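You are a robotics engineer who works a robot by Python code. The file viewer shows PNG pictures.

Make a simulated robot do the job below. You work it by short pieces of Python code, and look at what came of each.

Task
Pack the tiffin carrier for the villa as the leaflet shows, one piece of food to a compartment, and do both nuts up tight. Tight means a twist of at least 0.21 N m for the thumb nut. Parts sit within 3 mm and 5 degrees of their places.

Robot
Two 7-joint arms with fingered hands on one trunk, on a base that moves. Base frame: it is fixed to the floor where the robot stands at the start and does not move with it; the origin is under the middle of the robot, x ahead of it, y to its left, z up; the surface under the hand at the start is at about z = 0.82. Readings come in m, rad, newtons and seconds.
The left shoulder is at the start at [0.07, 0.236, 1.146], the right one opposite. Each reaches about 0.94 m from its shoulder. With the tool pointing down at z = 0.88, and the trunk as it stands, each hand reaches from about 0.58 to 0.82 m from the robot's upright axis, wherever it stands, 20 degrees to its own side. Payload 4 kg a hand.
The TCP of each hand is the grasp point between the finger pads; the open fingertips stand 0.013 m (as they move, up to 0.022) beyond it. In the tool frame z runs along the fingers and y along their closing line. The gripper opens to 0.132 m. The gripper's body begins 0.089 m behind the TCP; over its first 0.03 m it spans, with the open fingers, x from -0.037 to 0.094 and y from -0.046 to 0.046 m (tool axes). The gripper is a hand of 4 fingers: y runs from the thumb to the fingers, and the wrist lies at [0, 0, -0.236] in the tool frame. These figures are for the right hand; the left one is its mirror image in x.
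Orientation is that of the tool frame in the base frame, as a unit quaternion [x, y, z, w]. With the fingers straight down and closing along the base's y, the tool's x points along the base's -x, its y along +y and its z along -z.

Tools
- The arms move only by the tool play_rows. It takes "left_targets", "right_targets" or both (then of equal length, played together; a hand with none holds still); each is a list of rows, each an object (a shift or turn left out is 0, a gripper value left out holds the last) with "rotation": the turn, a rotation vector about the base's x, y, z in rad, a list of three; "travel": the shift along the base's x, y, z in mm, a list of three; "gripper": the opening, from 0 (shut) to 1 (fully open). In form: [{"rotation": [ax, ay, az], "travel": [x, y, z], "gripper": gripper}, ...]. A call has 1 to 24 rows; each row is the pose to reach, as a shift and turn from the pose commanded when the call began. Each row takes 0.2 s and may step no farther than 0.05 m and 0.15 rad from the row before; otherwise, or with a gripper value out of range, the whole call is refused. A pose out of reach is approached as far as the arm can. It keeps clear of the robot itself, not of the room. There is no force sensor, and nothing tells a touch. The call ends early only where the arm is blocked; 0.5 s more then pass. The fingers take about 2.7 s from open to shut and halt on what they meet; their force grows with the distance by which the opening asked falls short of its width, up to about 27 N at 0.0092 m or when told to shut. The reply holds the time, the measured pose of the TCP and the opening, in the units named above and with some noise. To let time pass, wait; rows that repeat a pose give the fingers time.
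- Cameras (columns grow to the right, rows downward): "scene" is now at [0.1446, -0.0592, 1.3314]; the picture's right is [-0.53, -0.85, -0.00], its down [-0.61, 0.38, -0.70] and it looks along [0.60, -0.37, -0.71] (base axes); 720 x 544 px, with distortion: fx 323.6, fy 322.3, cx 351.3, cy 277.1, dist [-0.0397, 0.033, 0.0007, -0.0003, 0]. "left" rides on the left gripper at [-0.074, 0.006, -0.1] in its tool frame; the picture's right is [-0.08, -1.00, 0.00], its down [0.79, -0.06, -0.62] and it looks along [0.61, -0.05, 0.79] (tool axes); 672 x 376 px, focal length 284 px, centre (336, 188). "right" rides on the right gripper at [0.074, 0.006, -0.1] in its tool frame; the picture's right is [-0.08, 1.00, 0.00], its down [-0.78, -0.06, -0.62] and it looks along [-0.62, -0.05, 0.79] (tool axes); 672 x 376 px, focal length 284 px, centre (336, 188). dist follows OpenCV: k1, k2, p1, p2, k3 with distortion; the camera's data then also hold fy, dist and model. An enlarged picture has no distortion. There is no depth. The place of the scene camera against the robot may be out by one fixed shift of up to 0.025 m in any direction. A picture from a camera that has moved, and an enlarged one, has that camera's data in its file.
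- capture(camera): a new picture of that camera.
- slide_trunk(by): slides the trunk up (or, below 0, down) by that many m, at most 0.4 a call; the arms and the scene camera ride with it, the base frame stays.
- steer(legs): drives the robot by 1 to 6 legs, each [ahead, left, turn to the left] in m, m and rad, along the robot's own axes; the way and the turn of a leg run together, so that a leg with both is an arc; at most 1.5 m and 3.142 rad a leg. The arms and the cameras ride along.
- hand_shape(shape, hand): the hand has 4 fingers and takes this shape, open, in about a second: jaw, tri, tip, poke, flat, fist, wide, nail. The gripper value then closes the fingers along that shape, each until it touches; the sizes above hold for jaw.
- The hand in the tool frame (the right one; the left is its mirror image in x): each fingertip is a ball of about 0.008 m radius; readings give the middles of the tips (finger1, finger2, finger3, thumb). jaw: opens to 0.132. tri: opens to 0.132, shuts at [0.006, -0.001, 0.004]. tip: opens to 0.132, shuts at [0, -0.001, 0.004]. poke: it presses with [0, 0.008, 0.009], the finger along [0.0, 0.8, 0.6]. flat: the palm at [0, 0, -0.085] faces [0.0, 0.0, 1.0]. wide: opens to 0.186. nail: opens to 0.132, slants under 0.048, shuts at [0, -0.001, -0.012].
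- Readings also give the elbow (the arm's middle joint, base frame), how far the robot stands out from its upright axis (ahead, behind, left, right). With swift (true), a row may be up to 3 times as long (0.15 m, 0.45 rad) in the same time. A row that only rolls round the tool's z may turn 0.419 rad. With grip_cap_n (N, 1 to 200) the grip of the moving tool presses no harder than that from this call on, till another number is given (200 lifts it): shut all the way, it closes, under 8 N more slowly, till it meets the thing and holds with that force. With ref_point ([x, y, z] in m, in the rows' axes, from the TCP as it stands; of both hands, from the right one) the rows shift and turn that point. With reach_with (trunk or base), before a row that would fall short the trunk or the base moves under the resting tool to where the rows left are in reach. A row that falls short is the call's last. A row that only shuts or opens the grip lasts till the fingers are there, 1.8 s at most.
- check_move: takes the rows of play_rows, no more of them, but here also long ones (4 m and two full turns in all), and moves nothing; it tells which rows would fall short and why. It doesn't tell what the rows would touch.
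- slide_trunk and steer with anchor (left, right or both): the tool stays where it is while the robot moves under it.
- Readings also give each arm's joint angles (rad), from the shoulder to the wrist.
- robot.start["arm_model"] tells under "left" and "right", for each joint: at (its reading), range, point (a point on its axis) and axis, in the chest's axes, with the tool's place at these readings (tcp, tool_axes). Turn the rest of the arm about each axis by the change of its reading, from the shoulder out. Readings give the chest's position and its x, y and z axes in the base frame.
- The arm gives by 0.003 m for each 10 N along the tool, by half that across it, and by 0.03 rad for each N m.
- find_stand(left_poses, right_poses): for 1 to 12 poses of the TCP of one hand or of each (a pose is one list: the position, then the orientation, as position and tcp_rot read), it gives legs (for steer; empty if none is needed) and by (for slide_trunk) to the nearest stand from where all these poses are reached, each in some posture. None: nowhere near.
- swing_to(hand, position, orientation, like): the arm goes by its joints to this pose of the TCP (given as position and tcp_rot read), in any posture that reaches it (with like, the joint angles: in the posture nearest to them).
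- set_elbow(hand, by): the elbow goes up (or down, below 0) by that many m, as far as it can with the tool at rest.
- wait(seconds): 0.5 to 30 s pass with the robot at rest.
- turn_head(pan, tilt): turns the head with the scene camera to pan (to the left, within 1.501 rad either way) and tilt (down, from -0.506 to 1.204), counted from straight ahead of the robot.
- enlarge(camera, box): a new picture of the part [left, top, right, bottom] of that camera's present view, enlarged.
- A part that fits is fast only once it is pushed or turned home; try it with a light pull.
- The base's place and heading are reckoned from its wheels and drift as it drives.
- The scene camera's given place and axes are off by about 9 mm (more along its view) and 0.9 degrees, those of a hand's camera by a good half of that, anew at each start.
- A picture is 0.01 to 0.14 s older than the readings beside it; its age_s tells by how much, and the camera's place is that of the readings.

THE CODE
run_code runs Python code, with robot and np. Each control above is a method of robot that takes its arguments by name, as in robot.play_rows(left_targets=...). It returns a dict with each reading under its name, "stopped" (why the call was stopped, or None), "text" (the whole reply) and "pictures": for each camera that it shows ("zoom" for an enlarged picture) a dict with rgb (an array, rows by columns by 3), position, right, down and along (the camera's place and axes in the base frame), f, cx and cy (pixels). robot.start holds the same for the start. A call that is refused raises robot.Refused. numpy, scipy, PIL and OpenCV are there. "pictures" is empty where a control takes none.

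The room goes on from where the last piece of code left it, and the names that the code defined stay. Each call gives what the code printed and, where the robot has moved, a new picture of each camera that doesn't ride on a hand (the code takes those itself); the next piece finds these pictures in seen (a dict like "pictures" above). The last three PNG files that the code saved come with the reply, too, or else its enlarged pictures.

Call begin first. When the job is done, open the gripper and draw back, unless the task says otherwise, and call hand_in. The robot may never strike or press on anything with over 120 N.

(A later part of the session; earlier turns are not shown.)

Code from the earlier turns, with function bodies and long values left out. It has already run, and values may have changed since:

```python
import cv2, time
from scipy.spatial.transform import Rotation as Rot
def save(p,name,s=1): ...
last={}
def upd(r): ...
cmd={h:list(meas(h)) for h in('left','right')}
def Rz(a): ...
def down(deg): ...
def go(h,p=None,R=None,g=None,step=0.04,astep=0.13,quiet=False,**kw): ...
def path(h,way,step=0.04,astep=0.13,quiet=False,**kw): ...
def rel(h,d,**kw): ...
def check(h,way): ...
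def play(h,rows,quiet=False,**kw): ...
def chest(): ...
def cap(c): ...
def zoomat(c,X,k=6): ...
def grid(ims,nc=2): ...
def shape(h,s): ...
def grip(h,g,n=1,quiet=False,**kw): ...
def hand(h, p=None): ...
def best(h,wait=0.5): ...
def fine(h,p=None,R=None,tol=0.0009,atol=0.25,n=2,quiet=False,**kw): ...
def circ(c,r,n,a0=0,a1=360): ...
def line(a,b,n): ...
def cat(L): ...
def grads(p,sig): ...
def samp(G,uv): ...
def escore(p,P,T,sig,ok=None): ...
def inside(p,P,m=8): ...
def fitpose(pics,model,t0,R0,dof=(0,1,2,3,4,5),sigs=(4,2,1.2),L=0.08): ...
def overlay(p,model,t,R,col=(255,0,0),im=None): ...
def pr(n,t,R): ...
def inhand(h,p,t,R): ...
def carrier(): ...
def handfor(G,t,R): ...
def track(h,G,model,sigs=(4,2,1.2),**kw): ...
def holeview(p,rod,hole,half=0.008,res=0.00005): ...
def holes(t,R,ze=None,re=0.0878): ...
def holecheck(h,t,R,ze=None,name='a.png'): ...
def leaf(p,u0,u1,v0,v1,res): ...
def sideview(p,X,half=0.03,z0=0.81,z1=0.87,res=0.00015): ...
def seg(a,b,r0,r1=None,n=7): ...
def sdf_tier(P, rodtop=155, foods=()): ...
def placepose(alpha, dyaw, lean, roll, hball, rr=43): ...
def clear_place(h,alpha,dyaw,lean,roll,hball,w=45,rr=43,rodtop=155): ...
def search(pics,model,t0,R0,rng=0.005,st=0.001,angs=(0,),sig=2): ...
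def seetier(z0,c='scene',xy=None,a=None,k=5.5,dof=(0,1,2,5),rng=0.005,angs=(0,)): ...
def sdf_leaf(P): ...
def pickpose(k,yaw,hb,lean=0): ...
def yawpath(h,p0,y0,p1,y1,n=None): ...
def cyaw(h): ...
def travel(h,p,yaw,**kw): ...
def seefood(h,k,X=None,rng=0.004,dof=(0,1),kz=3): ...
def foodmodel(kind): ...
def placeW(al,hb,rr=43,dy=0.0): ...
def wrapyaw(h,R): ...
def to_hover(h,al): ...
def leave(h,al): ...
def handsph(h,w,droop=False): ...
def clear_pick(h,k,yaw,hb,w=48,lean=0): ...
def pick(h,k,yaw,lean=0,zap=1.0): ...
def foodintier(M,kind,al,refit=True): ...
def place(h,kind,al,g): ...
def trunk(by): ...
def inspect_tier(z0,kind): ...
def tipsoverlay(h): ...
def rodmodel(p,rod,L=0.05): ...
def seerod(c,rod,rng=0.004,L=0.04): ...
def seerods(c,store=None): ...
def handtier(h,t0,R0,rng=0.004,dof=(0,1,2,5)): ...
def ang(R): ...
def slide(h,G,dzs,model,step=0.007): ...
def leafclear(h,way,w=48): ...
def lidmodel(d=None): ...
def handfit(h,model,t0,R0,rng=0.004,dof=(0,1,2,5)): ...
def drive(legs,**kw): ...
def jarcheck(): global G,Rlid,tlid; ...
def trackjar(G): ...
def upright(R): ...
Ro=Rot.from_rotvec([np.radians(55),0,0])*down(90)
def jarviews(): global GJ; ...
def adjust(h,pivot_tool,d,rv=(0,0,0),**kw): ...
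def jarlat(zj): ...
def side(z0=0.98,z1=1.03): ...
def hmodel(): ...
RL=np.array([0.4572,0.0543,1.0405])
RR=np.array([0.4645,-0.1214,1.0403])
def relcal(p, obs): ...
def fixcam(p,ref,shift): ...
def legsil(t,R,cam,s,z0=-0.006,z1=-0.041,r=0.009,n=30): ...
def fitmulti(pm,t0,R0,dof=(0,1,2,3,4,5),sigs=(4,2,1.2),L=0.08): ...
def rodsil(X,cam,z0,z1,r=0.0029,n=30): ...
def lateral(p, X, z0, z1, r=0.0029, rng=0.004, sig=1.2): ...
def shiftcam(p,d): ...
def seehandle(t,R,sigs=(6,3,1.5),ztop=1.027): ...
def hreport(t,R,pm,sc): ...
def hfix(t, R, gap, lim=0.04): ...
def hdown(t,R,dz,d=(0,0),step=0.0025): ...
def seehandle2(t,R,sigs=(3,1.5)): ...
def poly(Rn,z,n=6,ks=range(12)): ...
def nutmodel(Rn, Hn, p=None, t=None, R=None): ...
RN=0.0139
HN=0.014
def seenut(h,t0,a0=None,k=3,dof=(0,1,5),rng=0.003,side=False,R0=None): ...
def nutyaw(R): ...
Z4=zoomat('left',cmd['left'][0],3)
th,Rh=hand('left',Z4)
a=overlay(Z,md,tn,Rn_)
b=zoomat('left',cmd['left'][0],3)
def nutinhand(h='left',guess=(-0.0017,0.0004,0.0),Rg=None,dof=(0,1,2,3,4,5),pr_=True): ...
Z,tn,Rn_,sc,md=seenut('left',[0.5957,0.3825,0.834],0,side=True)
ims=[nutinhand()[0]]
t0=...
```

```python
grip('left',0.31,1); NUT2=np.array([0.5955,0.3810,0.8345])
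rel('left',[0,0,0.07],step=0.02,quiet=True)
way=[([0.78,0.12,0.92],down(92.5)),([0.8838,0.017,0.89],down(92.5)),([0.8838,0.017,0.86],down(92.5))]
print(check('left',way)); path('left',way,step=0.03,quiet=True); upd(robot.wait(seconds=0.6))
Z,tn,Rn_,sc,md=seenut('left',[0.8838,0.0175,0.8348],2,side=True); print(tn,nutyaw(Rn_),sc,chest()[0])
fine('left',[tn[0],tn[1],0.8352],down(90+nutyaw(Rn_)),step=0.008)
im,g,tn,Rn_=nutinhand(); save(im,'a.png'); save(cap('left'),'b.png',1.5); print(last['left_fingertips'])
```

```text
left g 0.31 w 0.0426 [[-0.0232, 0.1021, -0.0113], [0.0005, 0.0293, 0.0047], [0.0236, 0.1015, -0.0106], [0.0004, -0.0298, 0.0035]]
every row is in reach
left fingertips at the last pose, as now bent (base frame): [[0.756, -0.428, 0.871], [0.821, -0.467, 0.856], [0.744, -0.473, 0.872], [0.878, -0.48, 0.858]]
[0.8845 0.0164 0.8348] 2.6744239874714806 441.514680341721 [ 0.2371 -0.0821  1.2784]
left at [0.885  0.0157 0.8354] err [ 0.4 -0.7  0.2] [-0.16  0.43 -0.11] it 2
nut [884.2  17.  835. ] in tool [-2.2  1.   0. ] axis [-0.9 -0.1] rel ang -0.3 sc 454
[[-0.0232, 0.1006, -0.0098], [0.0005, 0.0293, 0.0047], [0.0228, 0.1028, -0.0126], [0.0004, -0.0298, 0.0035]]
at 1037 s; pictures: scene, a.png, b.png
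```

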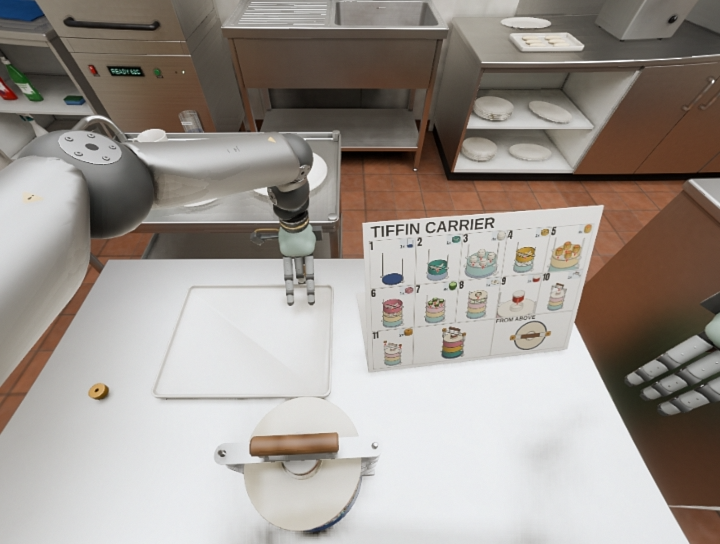

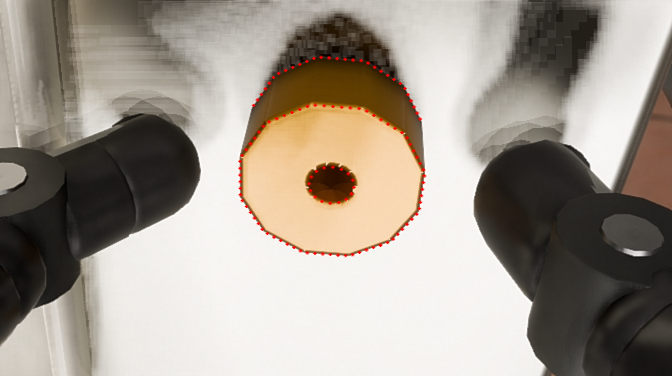

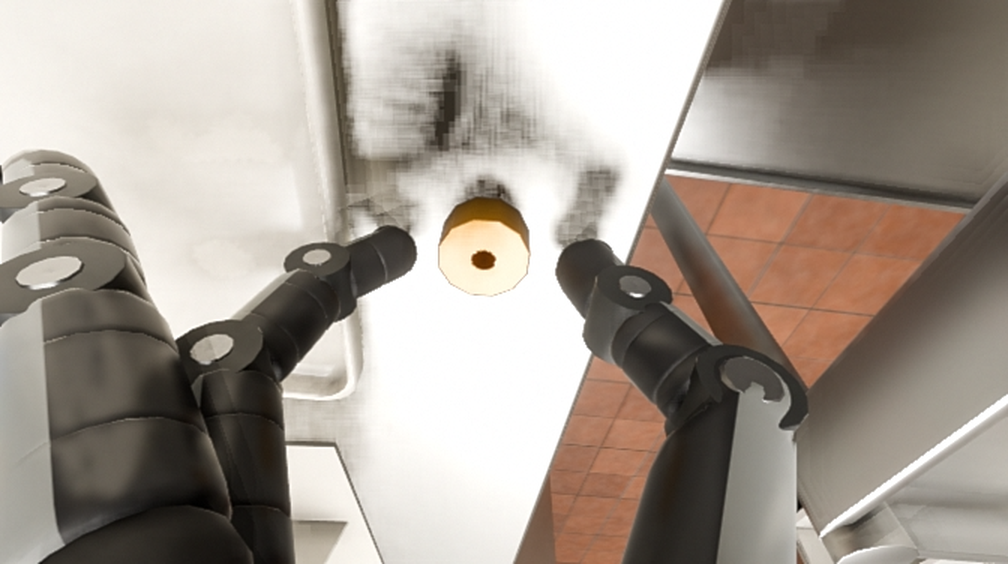

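```python
for i in range(3):
    d=cmd['left'][1].apply([g[0]+0.0003,g[1],0]); d[2]=-0.0003 if i==0 else 0
    rel('left',d,quiet=True); upd(robot.wait(seconds=0.5)); im,g,tn,Rn_=nutinhand()
    if np.hypot(g[0]+0.0003,g[1])<0.0008: break
grip('left',0,2,grip_cap_n=5); upd(robot.wait(seconds=0.6)); im2,g,tn,Rn_=nutinhand()
rel('left',[0,0,0.016],step=0.008,quiet=True); rel('left',[0,0,0.05],step=0.02,quiet=True); grip('left',0,1,grip_cap_n=8); upd(robot.wait(seconds=0.5)); im3,g,tn,Rn_=nutinhand()
save(grid([im,im2,im3]),'a.png')
```

```text
nut [883.2  18.7 836.2] in tool [-0.7  0.2 -0.2] axis [-1.1 -0.4] rel ang -0.4 sc 470
left g 0 w 0.0248 [[-0.023, 0.0887, -0.001], [-0.0004, 0.0178, 0.0052], [0.0231, 0.0902, -0.0024], [-0.0005, -0.0221, 0.0028]]
nut [884.6  18.  835. ] in tool [-0.  -1.3  0.7] axis [0.7 0.1] rel ang -1.2 sc 351
left g 0 w 0.0229 [[-0.0236, 0.0891, -0.0009], [0.0004, 0.0166, 0.005], [0.0238, 0.0789, 0.0027], [-0.0005, -0.0221, 0.0028]]
nut [885.2  18.  901.3] in tool [-0.7 -0.8 -0.3] axis [-0.4 -0.8] rel ang -2.1 sc 458
at 1043 s; pictures: scene, a.png
```

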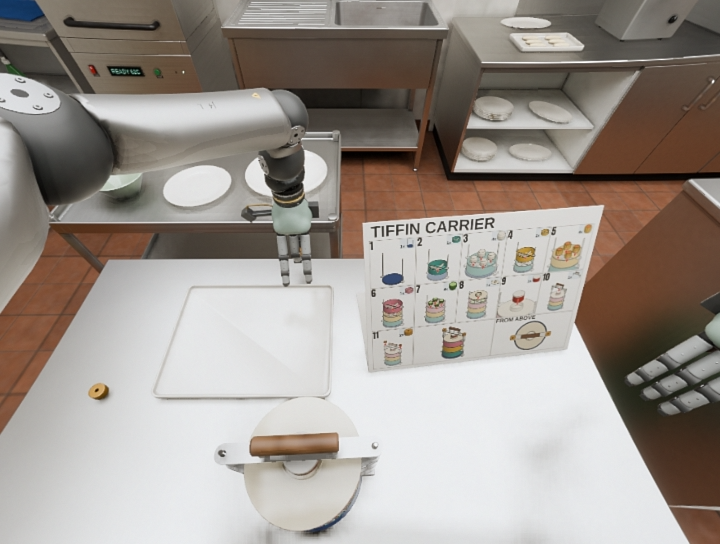

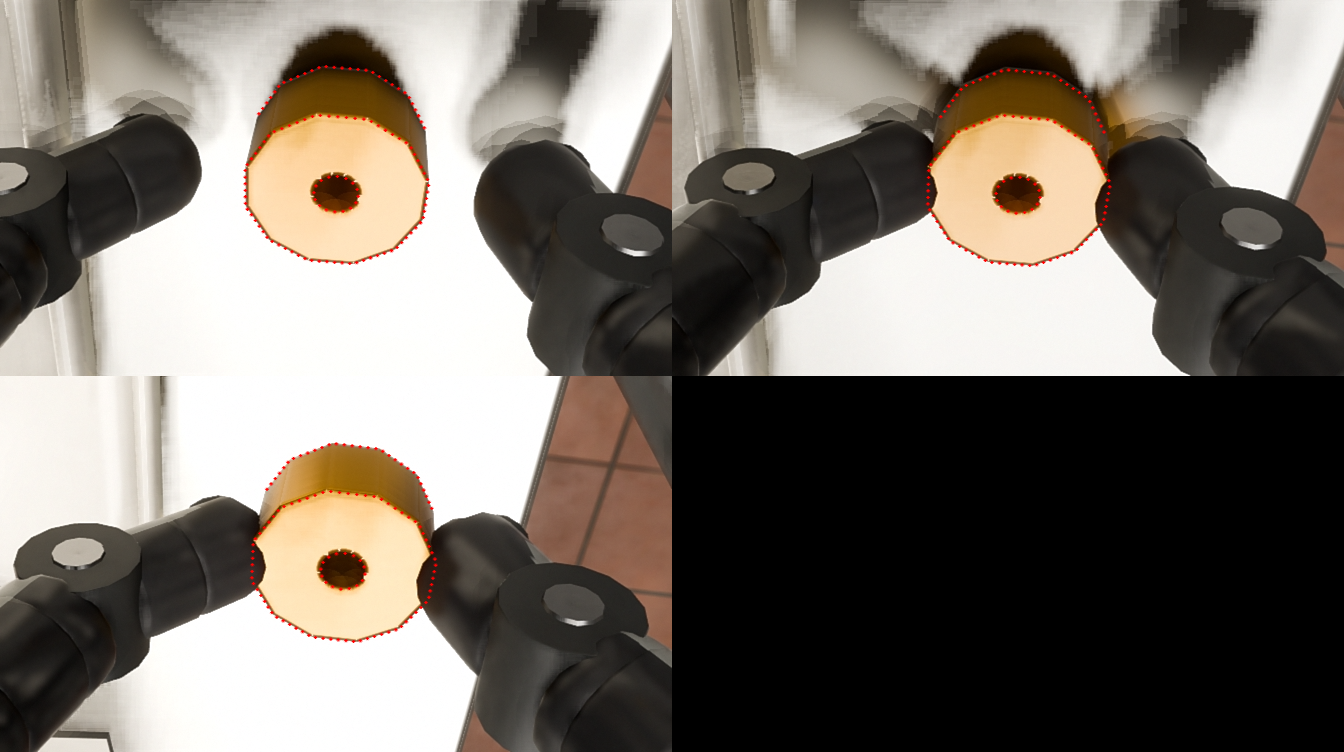

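```python
go('left',[0.72,0.20,1.02],down(92.4),step=0.03,quiet=True)
r=upd(robot.slide_trunk(by=0.125)); upd(robot.wait(seconds=0.5)); print(chest()[0])
drive([[-0.135,0.06,0]])
im,g,tn,Rn_=nutinhand()
way=[([0.46,-0.43,1.07],down(70)),([0.44,-0.35,1.05],Ro),([0.44,-0.28,1.035],Ro)]
print(check('right',way)); path('right',way,quiet=True); upd(robot.wait(seconds=0.6))
RODL,RODR=RL.copy(),RR.copy()
sa=seerods('scene')
ZR=zoomat('right',RR,5); save(sideview(ZR,RR,0.03,1.01,1.07,0.0001),'a.png'); print(ZR['position'])
```

```text
[ 0.2364 -0.0814  1.4081]
drive None [0.0788, -0.2988, -0.278] []
  chest [ 0.1    -0.0194  1.4069] left [0.5865 0.2584 1.1442] right [ 0.4355 -0.5225  1.1136]
nut [ 587.5  258.6 1144. ] in tool [-0.7 -0.8 -0.2] axis [-0.3 -1.6] rel ang -2.4 sc 451
every row is in reach
right fingertips at the last pose, as now bent (base frame): [[0.27, -0.631, 1.013], [0.274, -0.619, 1.032], [0.277, -0.606, 1.051], [0.418, -0.66, 1.033]]
scene rodL [ 456.7   52.8 1040.5] rodR [ 463.8 -122.8 1040.3] dist 175.7 ang 92.31
[ 0.4332 -0.398   1.0344]
at 1055 s; pictures: scene, a.png
```

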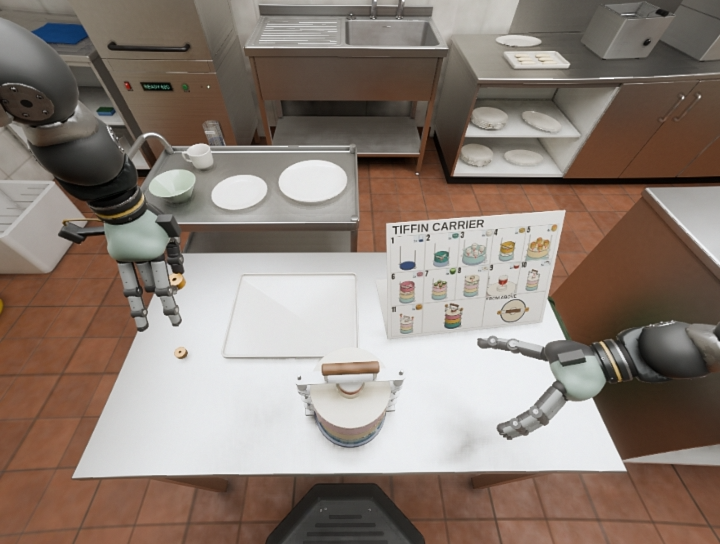

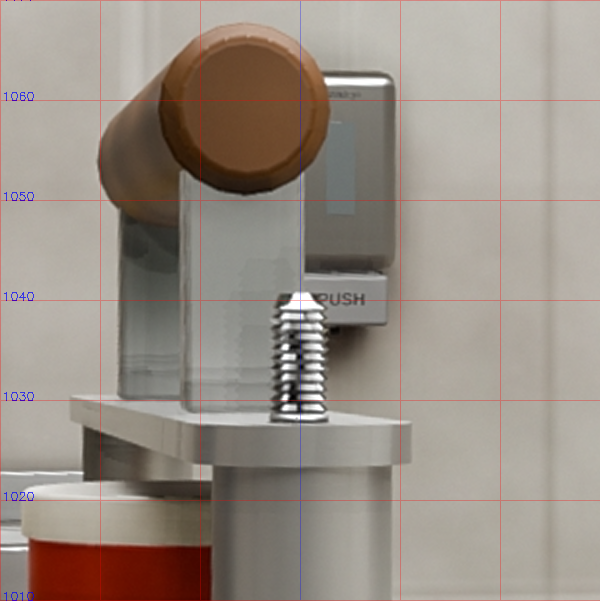

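```python
RL=np.array([0.4574,0.0528,1.0405]); RR=np.array([0.4644,-0.1228,1.0405]); ZP=1.0277
def cylpts(c,r,hw):
    a=np.linspace(0,2*np.pi,16,endpoint=False); return np.array([[c[0]+s*hw,c[1]+r*np.cos(t),c[2]+r*np.sin(t)] for t in a for s in(-1,0,1)])
def fingerpts(x,js,rs,hw=0.0115):
    P=[]
    for k in range(len(js)-1):
        for s in np.linspace(0,1,5):
            c=np.array(js[k])*(1-s)+np.array(js[k+1])*s; P.append(cylpts([x,c[0],c[1]],rs[k]*(1-s)+rs[k+1]*s,hw if (k>0 or s>0.4) else 0.007))
    return np.concatenate(P)
def handpts(op):
    d=op
    P=[fingerpts(0,[(0.019+d,0.005),(0.035+d*0.9,-0.015),(0.047+d*0.6,-0.049)],[0.009,0.0085,0.0095]),fingerpts(0,[(-0.021-d,0.0035),(-0.030-d*0.9,-0.017),(-0.049-d*0.6,-0.046)],[0.0095,0.0095,0.0105])]
    for x in(-0.023,0.023):
        P.append(fingerpts(x,[(0.102,-0.011),(0.085,-0.031),(0.062,-0.060)],[0.009,0.0085,0.0095])); P.append(fingerpts(x,[(0.077,0.003),(0.070,-0.022),(0.054,-0.055)],[0.009,0.0085,0.0095]))
    return np.concatenate(P)
def sdbox(P,c,h): q=np.abs(P-c)-h; return np.linalg.norm(np.maximum(q,0),axis=1)+np.minimum(q.max(1),0)
def hclear(fa,zt,op):
    # fa: finger direction from the handle direction (deg); zt: TCP above plate top
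    P=down(fa-90).apply(handpts(op))+[0,0,zt]
    dr=np.hypot(P[:,1],P[:,2]-0.036)-0.0099; dx=np.abs(P[:,0]-0.088)-0.0478; g=np.hypot(np.maximum(dr,0),np.maximum(dx,0))+np.minimum(np.maximum(dr,dx),0)
    return g.min(),sdbox(P,[0.0465,0,0.015],[0.004,0.007,0.015]).min(),sdbox(P,[0.088,0,-0.002],[0.098,0.011,0.002]).min()
for zt in(0.027,0.02,0.0145,0.012):
    print(zt,[(fa,*np.round(np.array(np.min([hclear(fa,zt,op) for op in(0,0.007)],0))*1000).astype(int).tolist()) for fa in(35,40,45,50,130,135,140,145,150)])
way=[([0.52,0.05,1.14],down(92.3)),([RR[0],RR[1],1.13],down(92.3)),([RR[0],RR[1],1.075],down(92.3))]
print(check('left',way))
print(check('left',[([RR[0],RR[1],1.1],down(92)),([RR[0],RR[1],1.05],down(145)),([RR[0],RR[1],1.04],down(40))]))
path('left',way,step=0.025,quiet=True); upd(robot.wait(seconds=0.6))
im,g,tn,Rn_=nutinhand()
ZR=zoomat('right',RR+[0,0,0.015],4); a=sideview(ZR,RR,0.03,1.02,1.09,0.0001); S=zoomat('scene',RR+[0,0,0.015],6); save(grid([a,S]),'a.png'); save(im,'b.png')
```

```text
0.027 [(35, -1, 7, 13), (40, 5, 10, 13), (45, 10, 14, 13), (50, 13, 17, 13), (130, 13, 17, 14), (135, 10, 14, 14), (140, 7, 10, 14), (145, 4, 7, 14), (150, 0, 4, 14)]
0.02 [(35, -2, 7, 6), (40, 4, 10, 6), (45, 10, 14, 6), (50, 13, 17, 6), (130, 13, 17, 7), (135, 10, 14, 7), (140, 7, 10, 7), (145, 3, 7, 7), (150, 0, 4, 7)]
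0.0145 [(35, -3, 7, 1), (40, 2, 10, 1), (45, 8, 14, 1), (50, 13, 17, 1), (130, 13, 17, 1), (135, 10, 14, 2), (140, 7, 10, 2), (145, 3, 7, 2), (150, 0, 4, 2)]
0.012 [(35, -4, 7, -2), (40, 1, 10, -2), (45, 7, 14, -2), (50, 12, 17, -1), (130, 13, 17, 0), (135, 10, 14, -1), (140, 7, 10, -1), (145, 4, 7, -1), (150, 0, 4, -1)]
every row is in reach
left fingertips at the last pose, as now bent (base frame): [[0.328, -0.454, 1.075], [0.39, -0.492, 1.07], [0.326, -0.501, 1.071], [0.428, -0.501, 1.072]]
every row is in reach
left fingertips at the last pose, as now bent (base frame): [[0.392, -0.407, 1.04], [0.4, -0.48, 1.035], [0.354, -0.435, 1.036], [0.416, -0.515, 1.037]]
nut [ 466.  -122.2 1074. ] in tool [-0.8 -0.9 -0.4] axis [-0.6 -1.4] rel ang -2.7 sc 439
at 1060 s; pictures: scene, a.png, b.png
```

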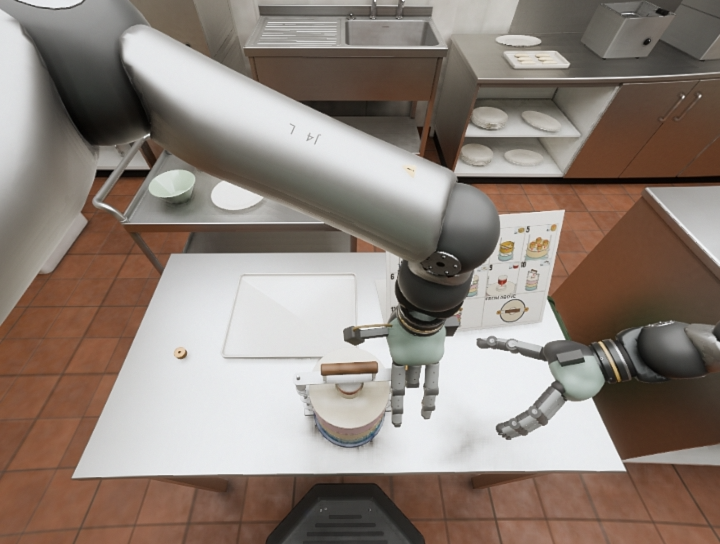

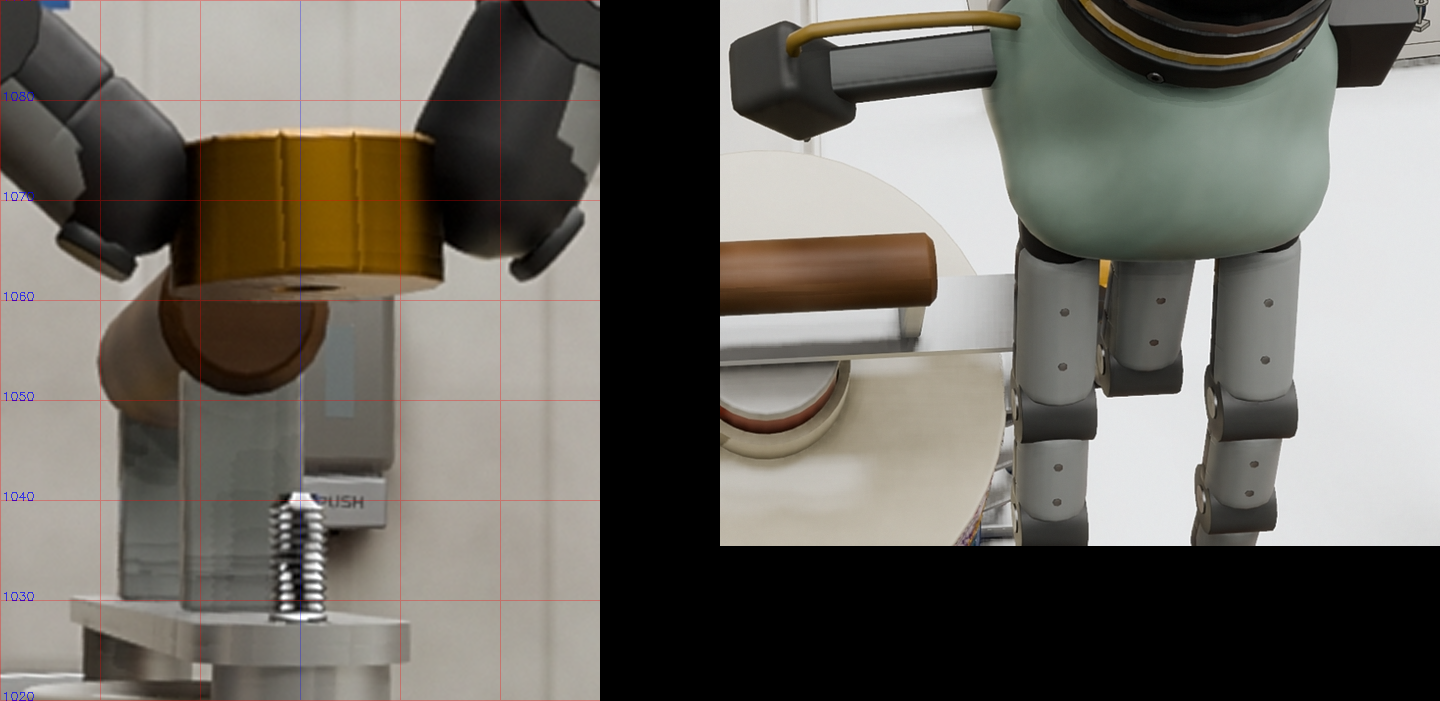

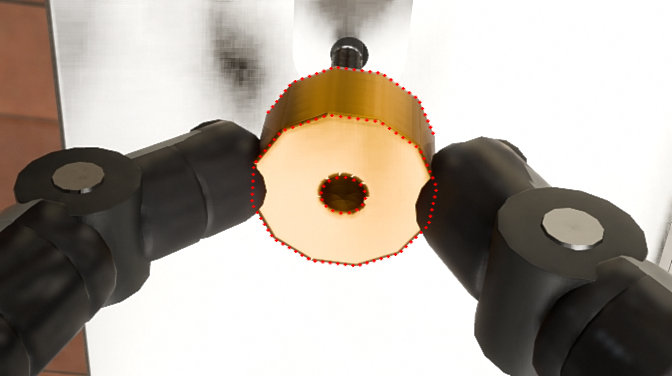

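```python
def nutvis(p,t,R,hole=True):
    c=R.inv().apply(p['position']-t); ap=RN*np.cos(np.radians(15))
    fac=[c[0]*np.cos(np.radians(30*k))+c[1]*np.sin(np.radians(30*k))>ap for k in range(12)]; ks=[k for k in range(12) if fac[k]]
    L=poly(RN,0,6,range(12) if c[2]>0.01 else ks)+poly(RN,-HN,6,range(12) if c[2]<-HN-0.01 else ks)
    if c[2]>0.03 and hole: L.append(circ([0,0,0],0.0036,16))
    for k in range(12):
        if fac[k]!=fac[(k+1)%12]:
            a=np.radians(30*k+15); L.append(line([RN*np.cos(a),RN*np.sin(a),-0.001],[RN*np.cos(a),RN*np.sin(a),-HN+0.001],8))
        elif fac[k] and abs(c[2])<0.06:
            a=np.radians(30*k+15); L.append(line([RN*np.cos(a),RN*np.sin(a),-0.001],[RN*np.cos(a),RN*np.sin(a),-HN+0.001],4))
    return cat(L)
def nutall(t,R,cams=('left','right'),ks={'left':3,'right':5,'scene':6},sigs=(4,2,1.2)):
    ps=[zoomat(c,t-[0,0,0.012],ks[c]) for c in cams]; pm=[(p,nutvis(p,t,R)) for p in ps]
    t,R,sc=fitmulti(pm,t,R,sigs=sigs,L=0.014); return t,R,pm,sc
# rod place as the left camera sees it (plate hole), before the nut hides it
ZL=zoomat('left',RR+[0,0,0.005],4); mh=cat([circ([0,0,0],0.0037,40)])
th_,_=search([ZL],mh,np.array([RR[0],RR[1],ZP]),Rot.identity(),0.003,0.0003,sig=1.5); th_,_,sc=fitpose([ZL],mh,th_,Rot.identity(),dof=(0,1),sigs=(1.5,1)); print('hole by left cam',th_,sc)
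t,R,pm,sc=nutall(tn+[0,0,0.001],Rn_); print('nut',t,'up',np.degrees(R.apply([0,0,1])[:2]),sc,'lat rod',lateral(pm[1][0],RR,1.029,1.038,0.0027)[0])
ims=[overlay(ZL,mh,th_,Rot.identity())]+[overlay(p,m,t,R) for p,m in pm]
GN=inhand('left',pm[0][0],t,R); print(GN[0])
go('left',[RR[0],RR[1],1.075],down(137),astep=0.2,quiet=True); upd(robot.wait(seconds=0.6))
ims.append(zoomat('scene',RR+[0,0,0.015],6)['rgb'][84:460,24:696]); save(grid(ims),'a.png')
```

```text
hole by left cam [ 0.4656 -0.1222  1.0277] 171.68254336174934
nut [ 0.4661 -0.1213  1.0754] up [-0.7375 -0.7926] 688.9344435541484 lat rod 0.0035499999999999542
[-0.0016 -0.001  -0.0018]
at 1063 s; pictures: scene, a.png
```

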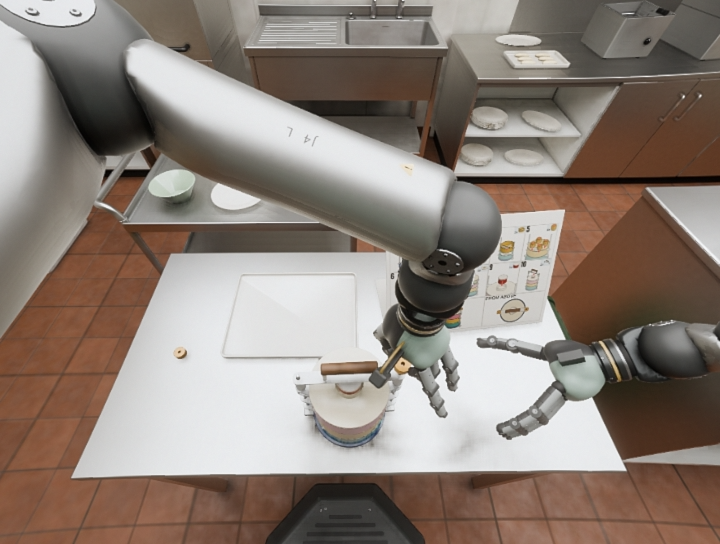

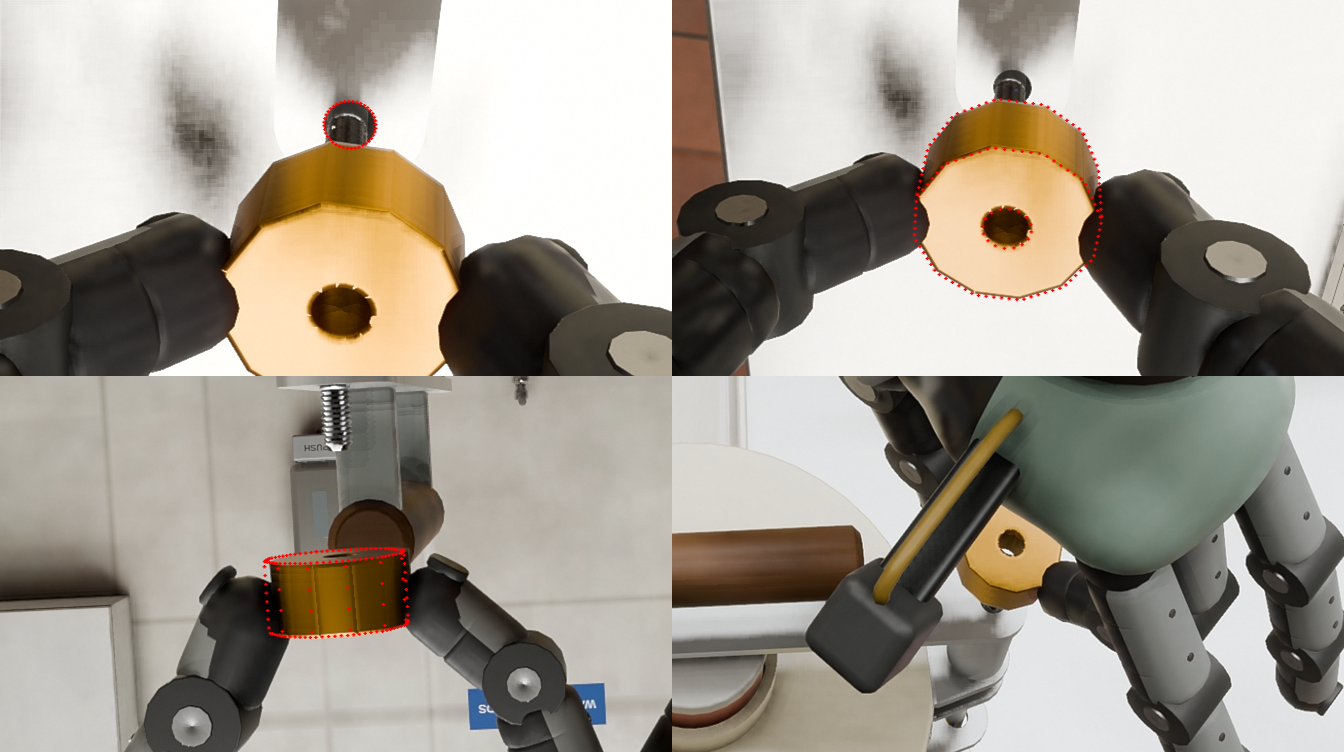

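```python
RRs=np.array([0.4638,-0.1228,1.0403])
def nutviews(t,R,rod,rods,h='left',o='right',name='a.png',scene=True):
    ZR=zoomat(o,t-[0,0,0.012],5); t1,R1,sc1=fitmulti([(ZR,nutvis(ZR,t,R))],t,R,dof=(0,2,4,5),sigs=(5,2.5,1.2),L=0.014)
    ZL=zoomat(h,t-[0,0,0.006],3); t2,R2,sc2=fitmulti([(ZL,nutvis(ZL,t1,R1))],t1,R1,dof=(0,1,3,4,5),sigs=(6,3,1.2),L=0.014)
    print('obs: nut-rod x %.1f top %.1f tilt x %.1f sc %.0f | own:'%((t1[0]-rod[0])*1000,t1[2]*1000,np.degrees(R1.apply([0,0,1])[0]),sc1),np.round((t2-rod)*1000,1)[:2],'up',np.round(np.degrees(R2.apply([0,0,1])[:2]),1),'yaw %.1f sc %.0f'%(nutyaw(R2)%30,sc2),end='')
    ims=[sideview(ZR,rod,0.028,1.022,1.022+0.0376,0.0001),overlay(ZL,nutvis(ZL,t2,R2),t2,R2)]
    if scene:
        S=zoomat('scene',t-[0,0,0.01],6); md=nutmodel(RN,0); t3,R3,sc3=fitmulti([(S,md)],t1,R2,dof=(0,1),sigs=(4,2,1.2),L=0.014)
        print(' | scene:',np.round((t3-rods)*1000,1)[:2],'sc %.0f'%sc3,end=''); ims+= [overlay(ZR,nutvis(ZR,t1,R1),t1,R1)[::-1,::-1],cv2.resize(overlay(S,md,t3,R3)[178:366,192:528],None,fx=2,fy=2,interpolation=cv2.INTER_CUBIC)]
    print(); save(grid(ims),name); return np.array([t1[0],t2[1],t1[2]]),R2
def nutpred(h='left'):
    th,Rh=best(h,0); return th+Rh.apply(GN[0]),Rh*GN[1]
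t,R=nutpred(); print(t)
adjust('left',GN[0],[RR[0]-t[0],RR[1]-t[1],1.0585-t[2]],step=0.006)
t,R=nutpred(); t,R=nutviews(t,R,RR,RRs)
```

```text
[ 0.463  -0.1213  1.0752]
obs: nut-rod x -0.4 top 1058.6 tilt x -1.8 sc 265 | own: [ 0.6 -2. ] up [-1.3 -1. ] yaw 14.6 sc 478 | scene: [-0.2 -0. ] sc 180
at 1064 s; pictures: scene, a.png
```

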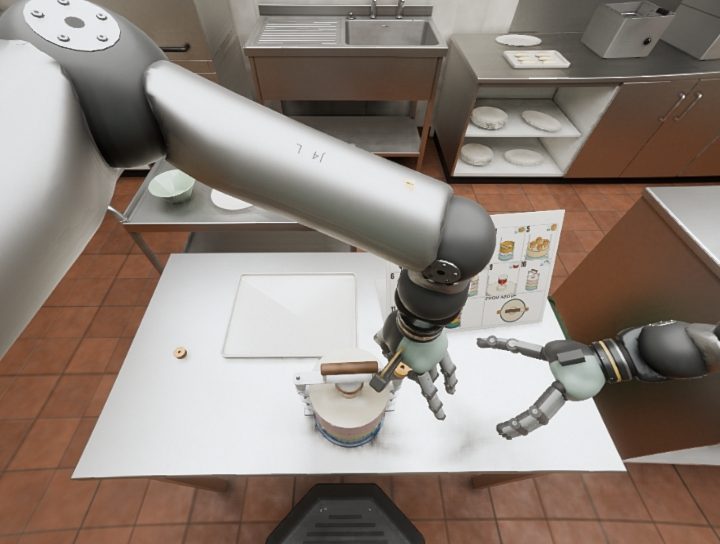

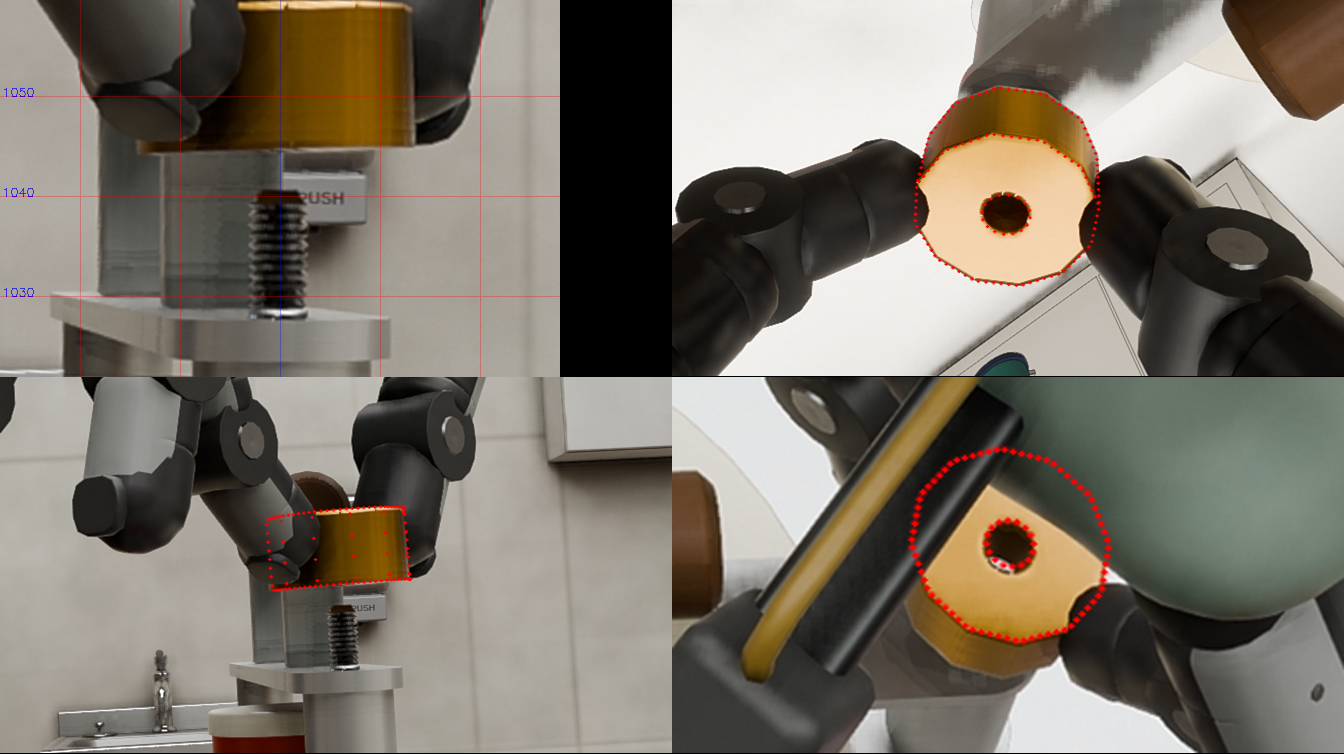

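```python
adjust('left',GN[0]+[0,0,0.014],[0,0,-0.0025],rv=(-0.9,1.5,0),step=0.002)
t,R=nutpred(); print('pred top %.1f'%(t[2]*1000)); t,R=nutviews(t,R,RR,RRs)
```

```text
pred top 1057.7
obs: nut-rod x -0.4 top 1056.1 tilt x -0.7 sc 277 | own: [ 1.8 -0.5] up [ 1.  -1.2] yaw 14.9 sc 493 | scene: [0.3 0.2] sc 240
at 1065 s; pictures: scene, a.png
```

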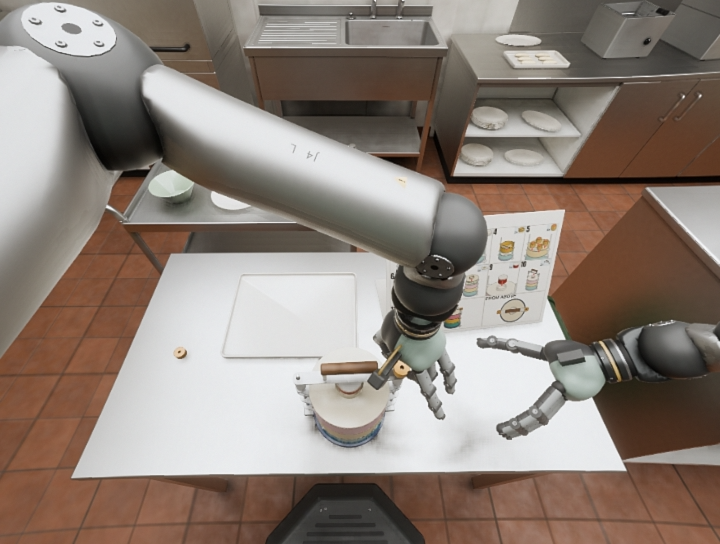

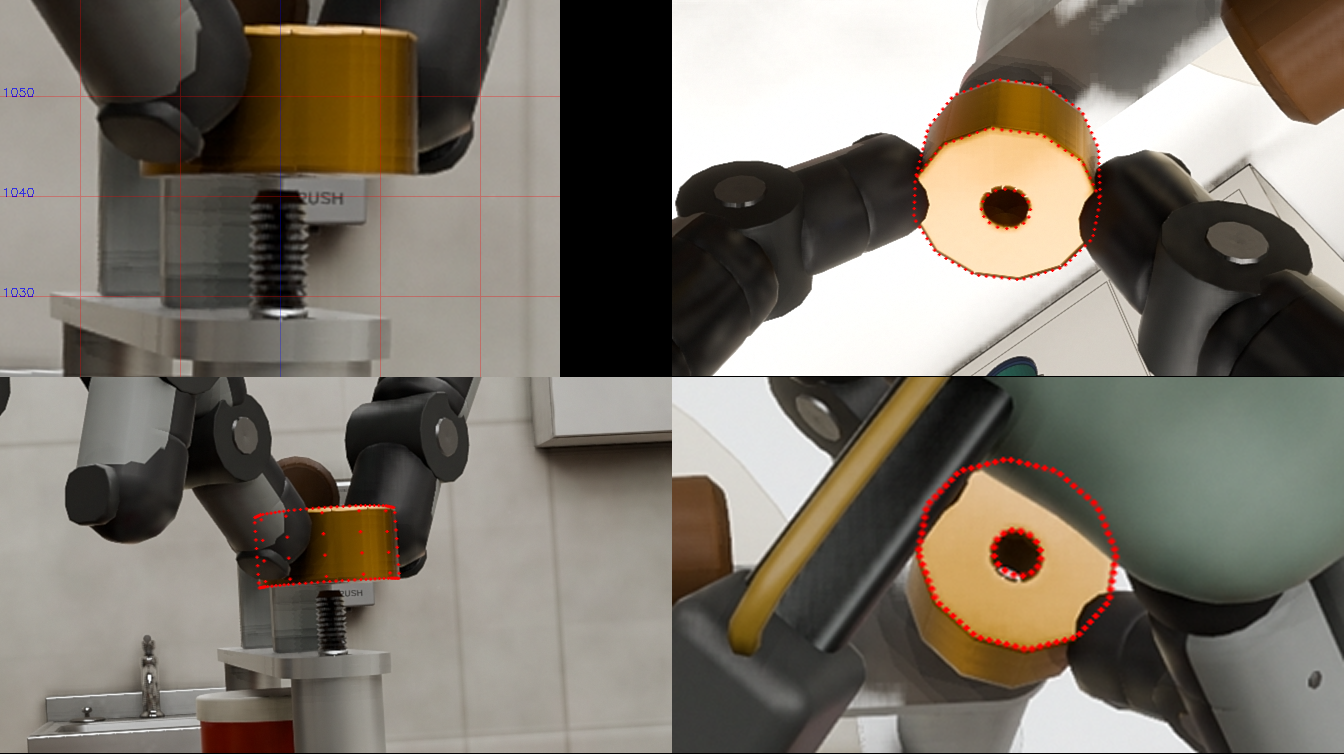

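```python
rel('left',[0,0,-0.003],step=0.001,quiet=True); upd(robot.wait(seconds=0.5))
t,R=nutpred(); print('pred top %.1f'%(t[2]*1000)); t,R=nutviews(t-[0,0,0.0008],R,RR,RRs); print(last['left_fingertips'])
```

```text
pred top 1054.2
obs: nut-rod x 0.1 top 1052.9 tilt x -0.4 sc 280 | own: [ 2.3 -1.1] up [ 1.6 -0.9] yaw 14.1 sc 496 | scene: [ 0.7 -0.1] sc 247
[[-0.0231, 0.0871, 0.0005], [-0.0005, 0.0177, 0.0055], [0.023, 0.0776, 0.0043], [-0.0005, -0.0212, 0.0023]]
at 1067 s; pictures: scene, a.png
```

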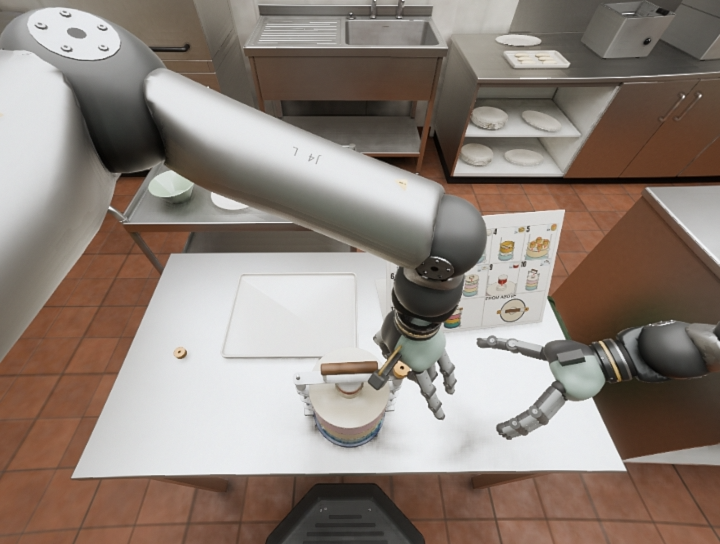

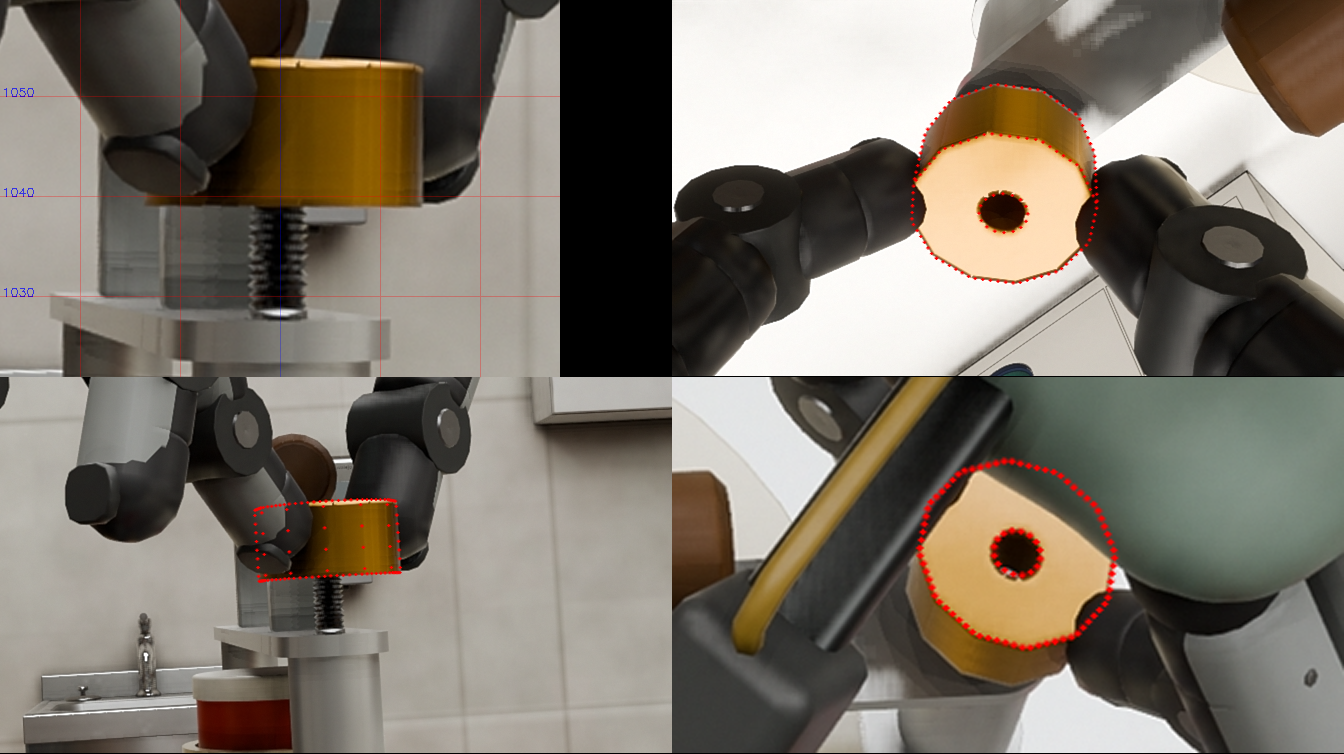

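```python
for i in range(2):
    z0=t[2]; rel('left',[-0.0002*(i==0),0,-0.001],step=0.0005,quiet=True); upd(robot.wait(seconds=0.5))
    tp,R=nutpred(); print('pred top %.1f'%(tp[2]*1000)); t,R=nutviews(t-[0,0,0.0004],R,RR,RRs); print(last['left_fingertips'])
    if z0-t[2]<0.0003: break
```

```text
pred top 1052.4
obs: nut-rod x -1.0 top 1051.3 tilt x -0.3 sc 269 | own: [ 1.4 -0.5] up [ 1.4 -1.1] yaw 12.6 sc 497 | scene: [0.8 0. ] sc 248
[[-0.0231, 0.0871, 0.0005], [-0.0005, 0.0177, 0.0055], [0.023, 0.0776, 0.0043], [-0.0005, -0.0212, 0.0023]]
pred top 1052.4
obs: nut-rod x -0.1 top 1050.2 tilt x -1.3 sc 250 | own: [ 1.9 -1.3] up [-0.6  1.4] yaw 16.4 sc 470 | scene: [0.8 0.6] sc 216
[[-0.0231, 0.0871, 0.0005], [-0.0005, 0.0177, 0.0055], [0.023, 0.0776, 0.0043], [-0.0005, -0.0212, 0.0023]]
at 1069 s; pictures: scene, a.png
```

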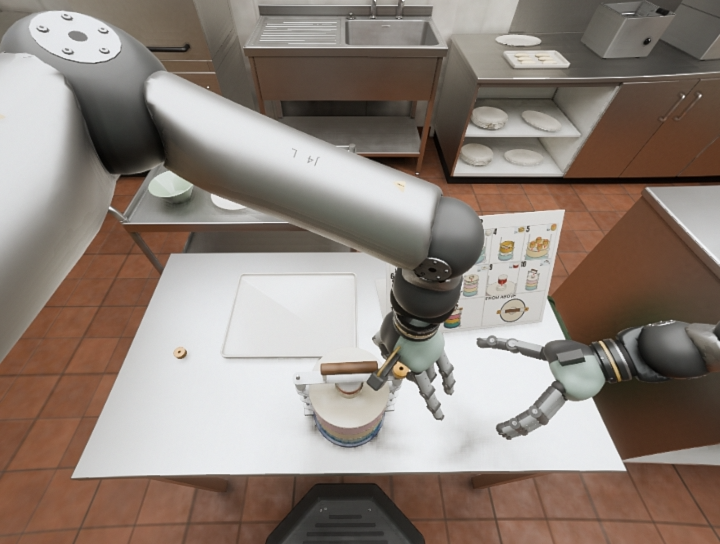

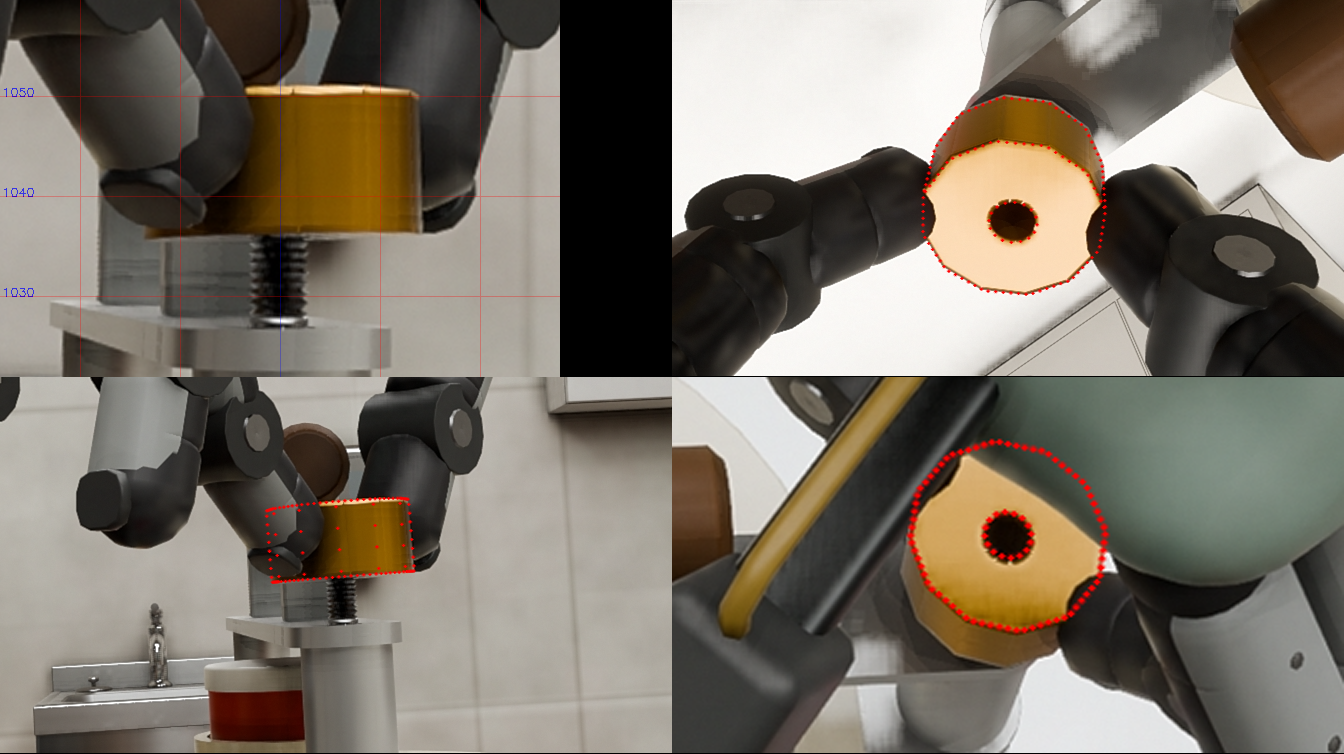

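```python
def twist(h,deg,dz=0,piv=None,astep=0.13,**kw):
    p,R=cmd[h]; piv=PIV if piv is None else piv; P=p+R.apply(piv); n=max(1,int(np.ceil(abs(np.radians(deg))/astep))); rows=[]
    for i in range(1,n+1):
        Q=Rz(np.radians(deg*i/n))*R; rows.append((P+[0,0,dz*i/n]-Q.apply(piv),Q,None))
    return play(h,rows,True,**kw)
PIV=np.array([-0.001,-0.0009,0.005])
def side(o='right',rod=None,k=6):
    rod=RR if rod is None else rod
    return sideview(zoomat(o,rod+[0,0,-0.002],k),rod,0.022,1.02,1.058,0.0001)
ims=[side()]
for i in range(3):
    twist('left',-30,dz=-0.00005); upd(robot.wait(seconds=0.5)); ims.append(side())
im,g,tn,Rn_=nutinhand(); save(grid(ims,4),'a.png'); save(im,'b.png'); print(cyaw('left'),last['left_fingertips'])
```

```text
nut [ 465. -124. 1048.] in tool [-0.2 -0.8  1. ] axis [-1.9 -2.1] rel ang -3.1 sc 394
47.00709218108838 [[-0.0231, 0.0871, 0.0005], [-0.0005, 0.0177, 0.0055], [0.023, 0.0776, 0.0043], [-0.0005, -0.0212, 0.0023]]
at 1075 s; pictures: scene, a.png, b.png
```

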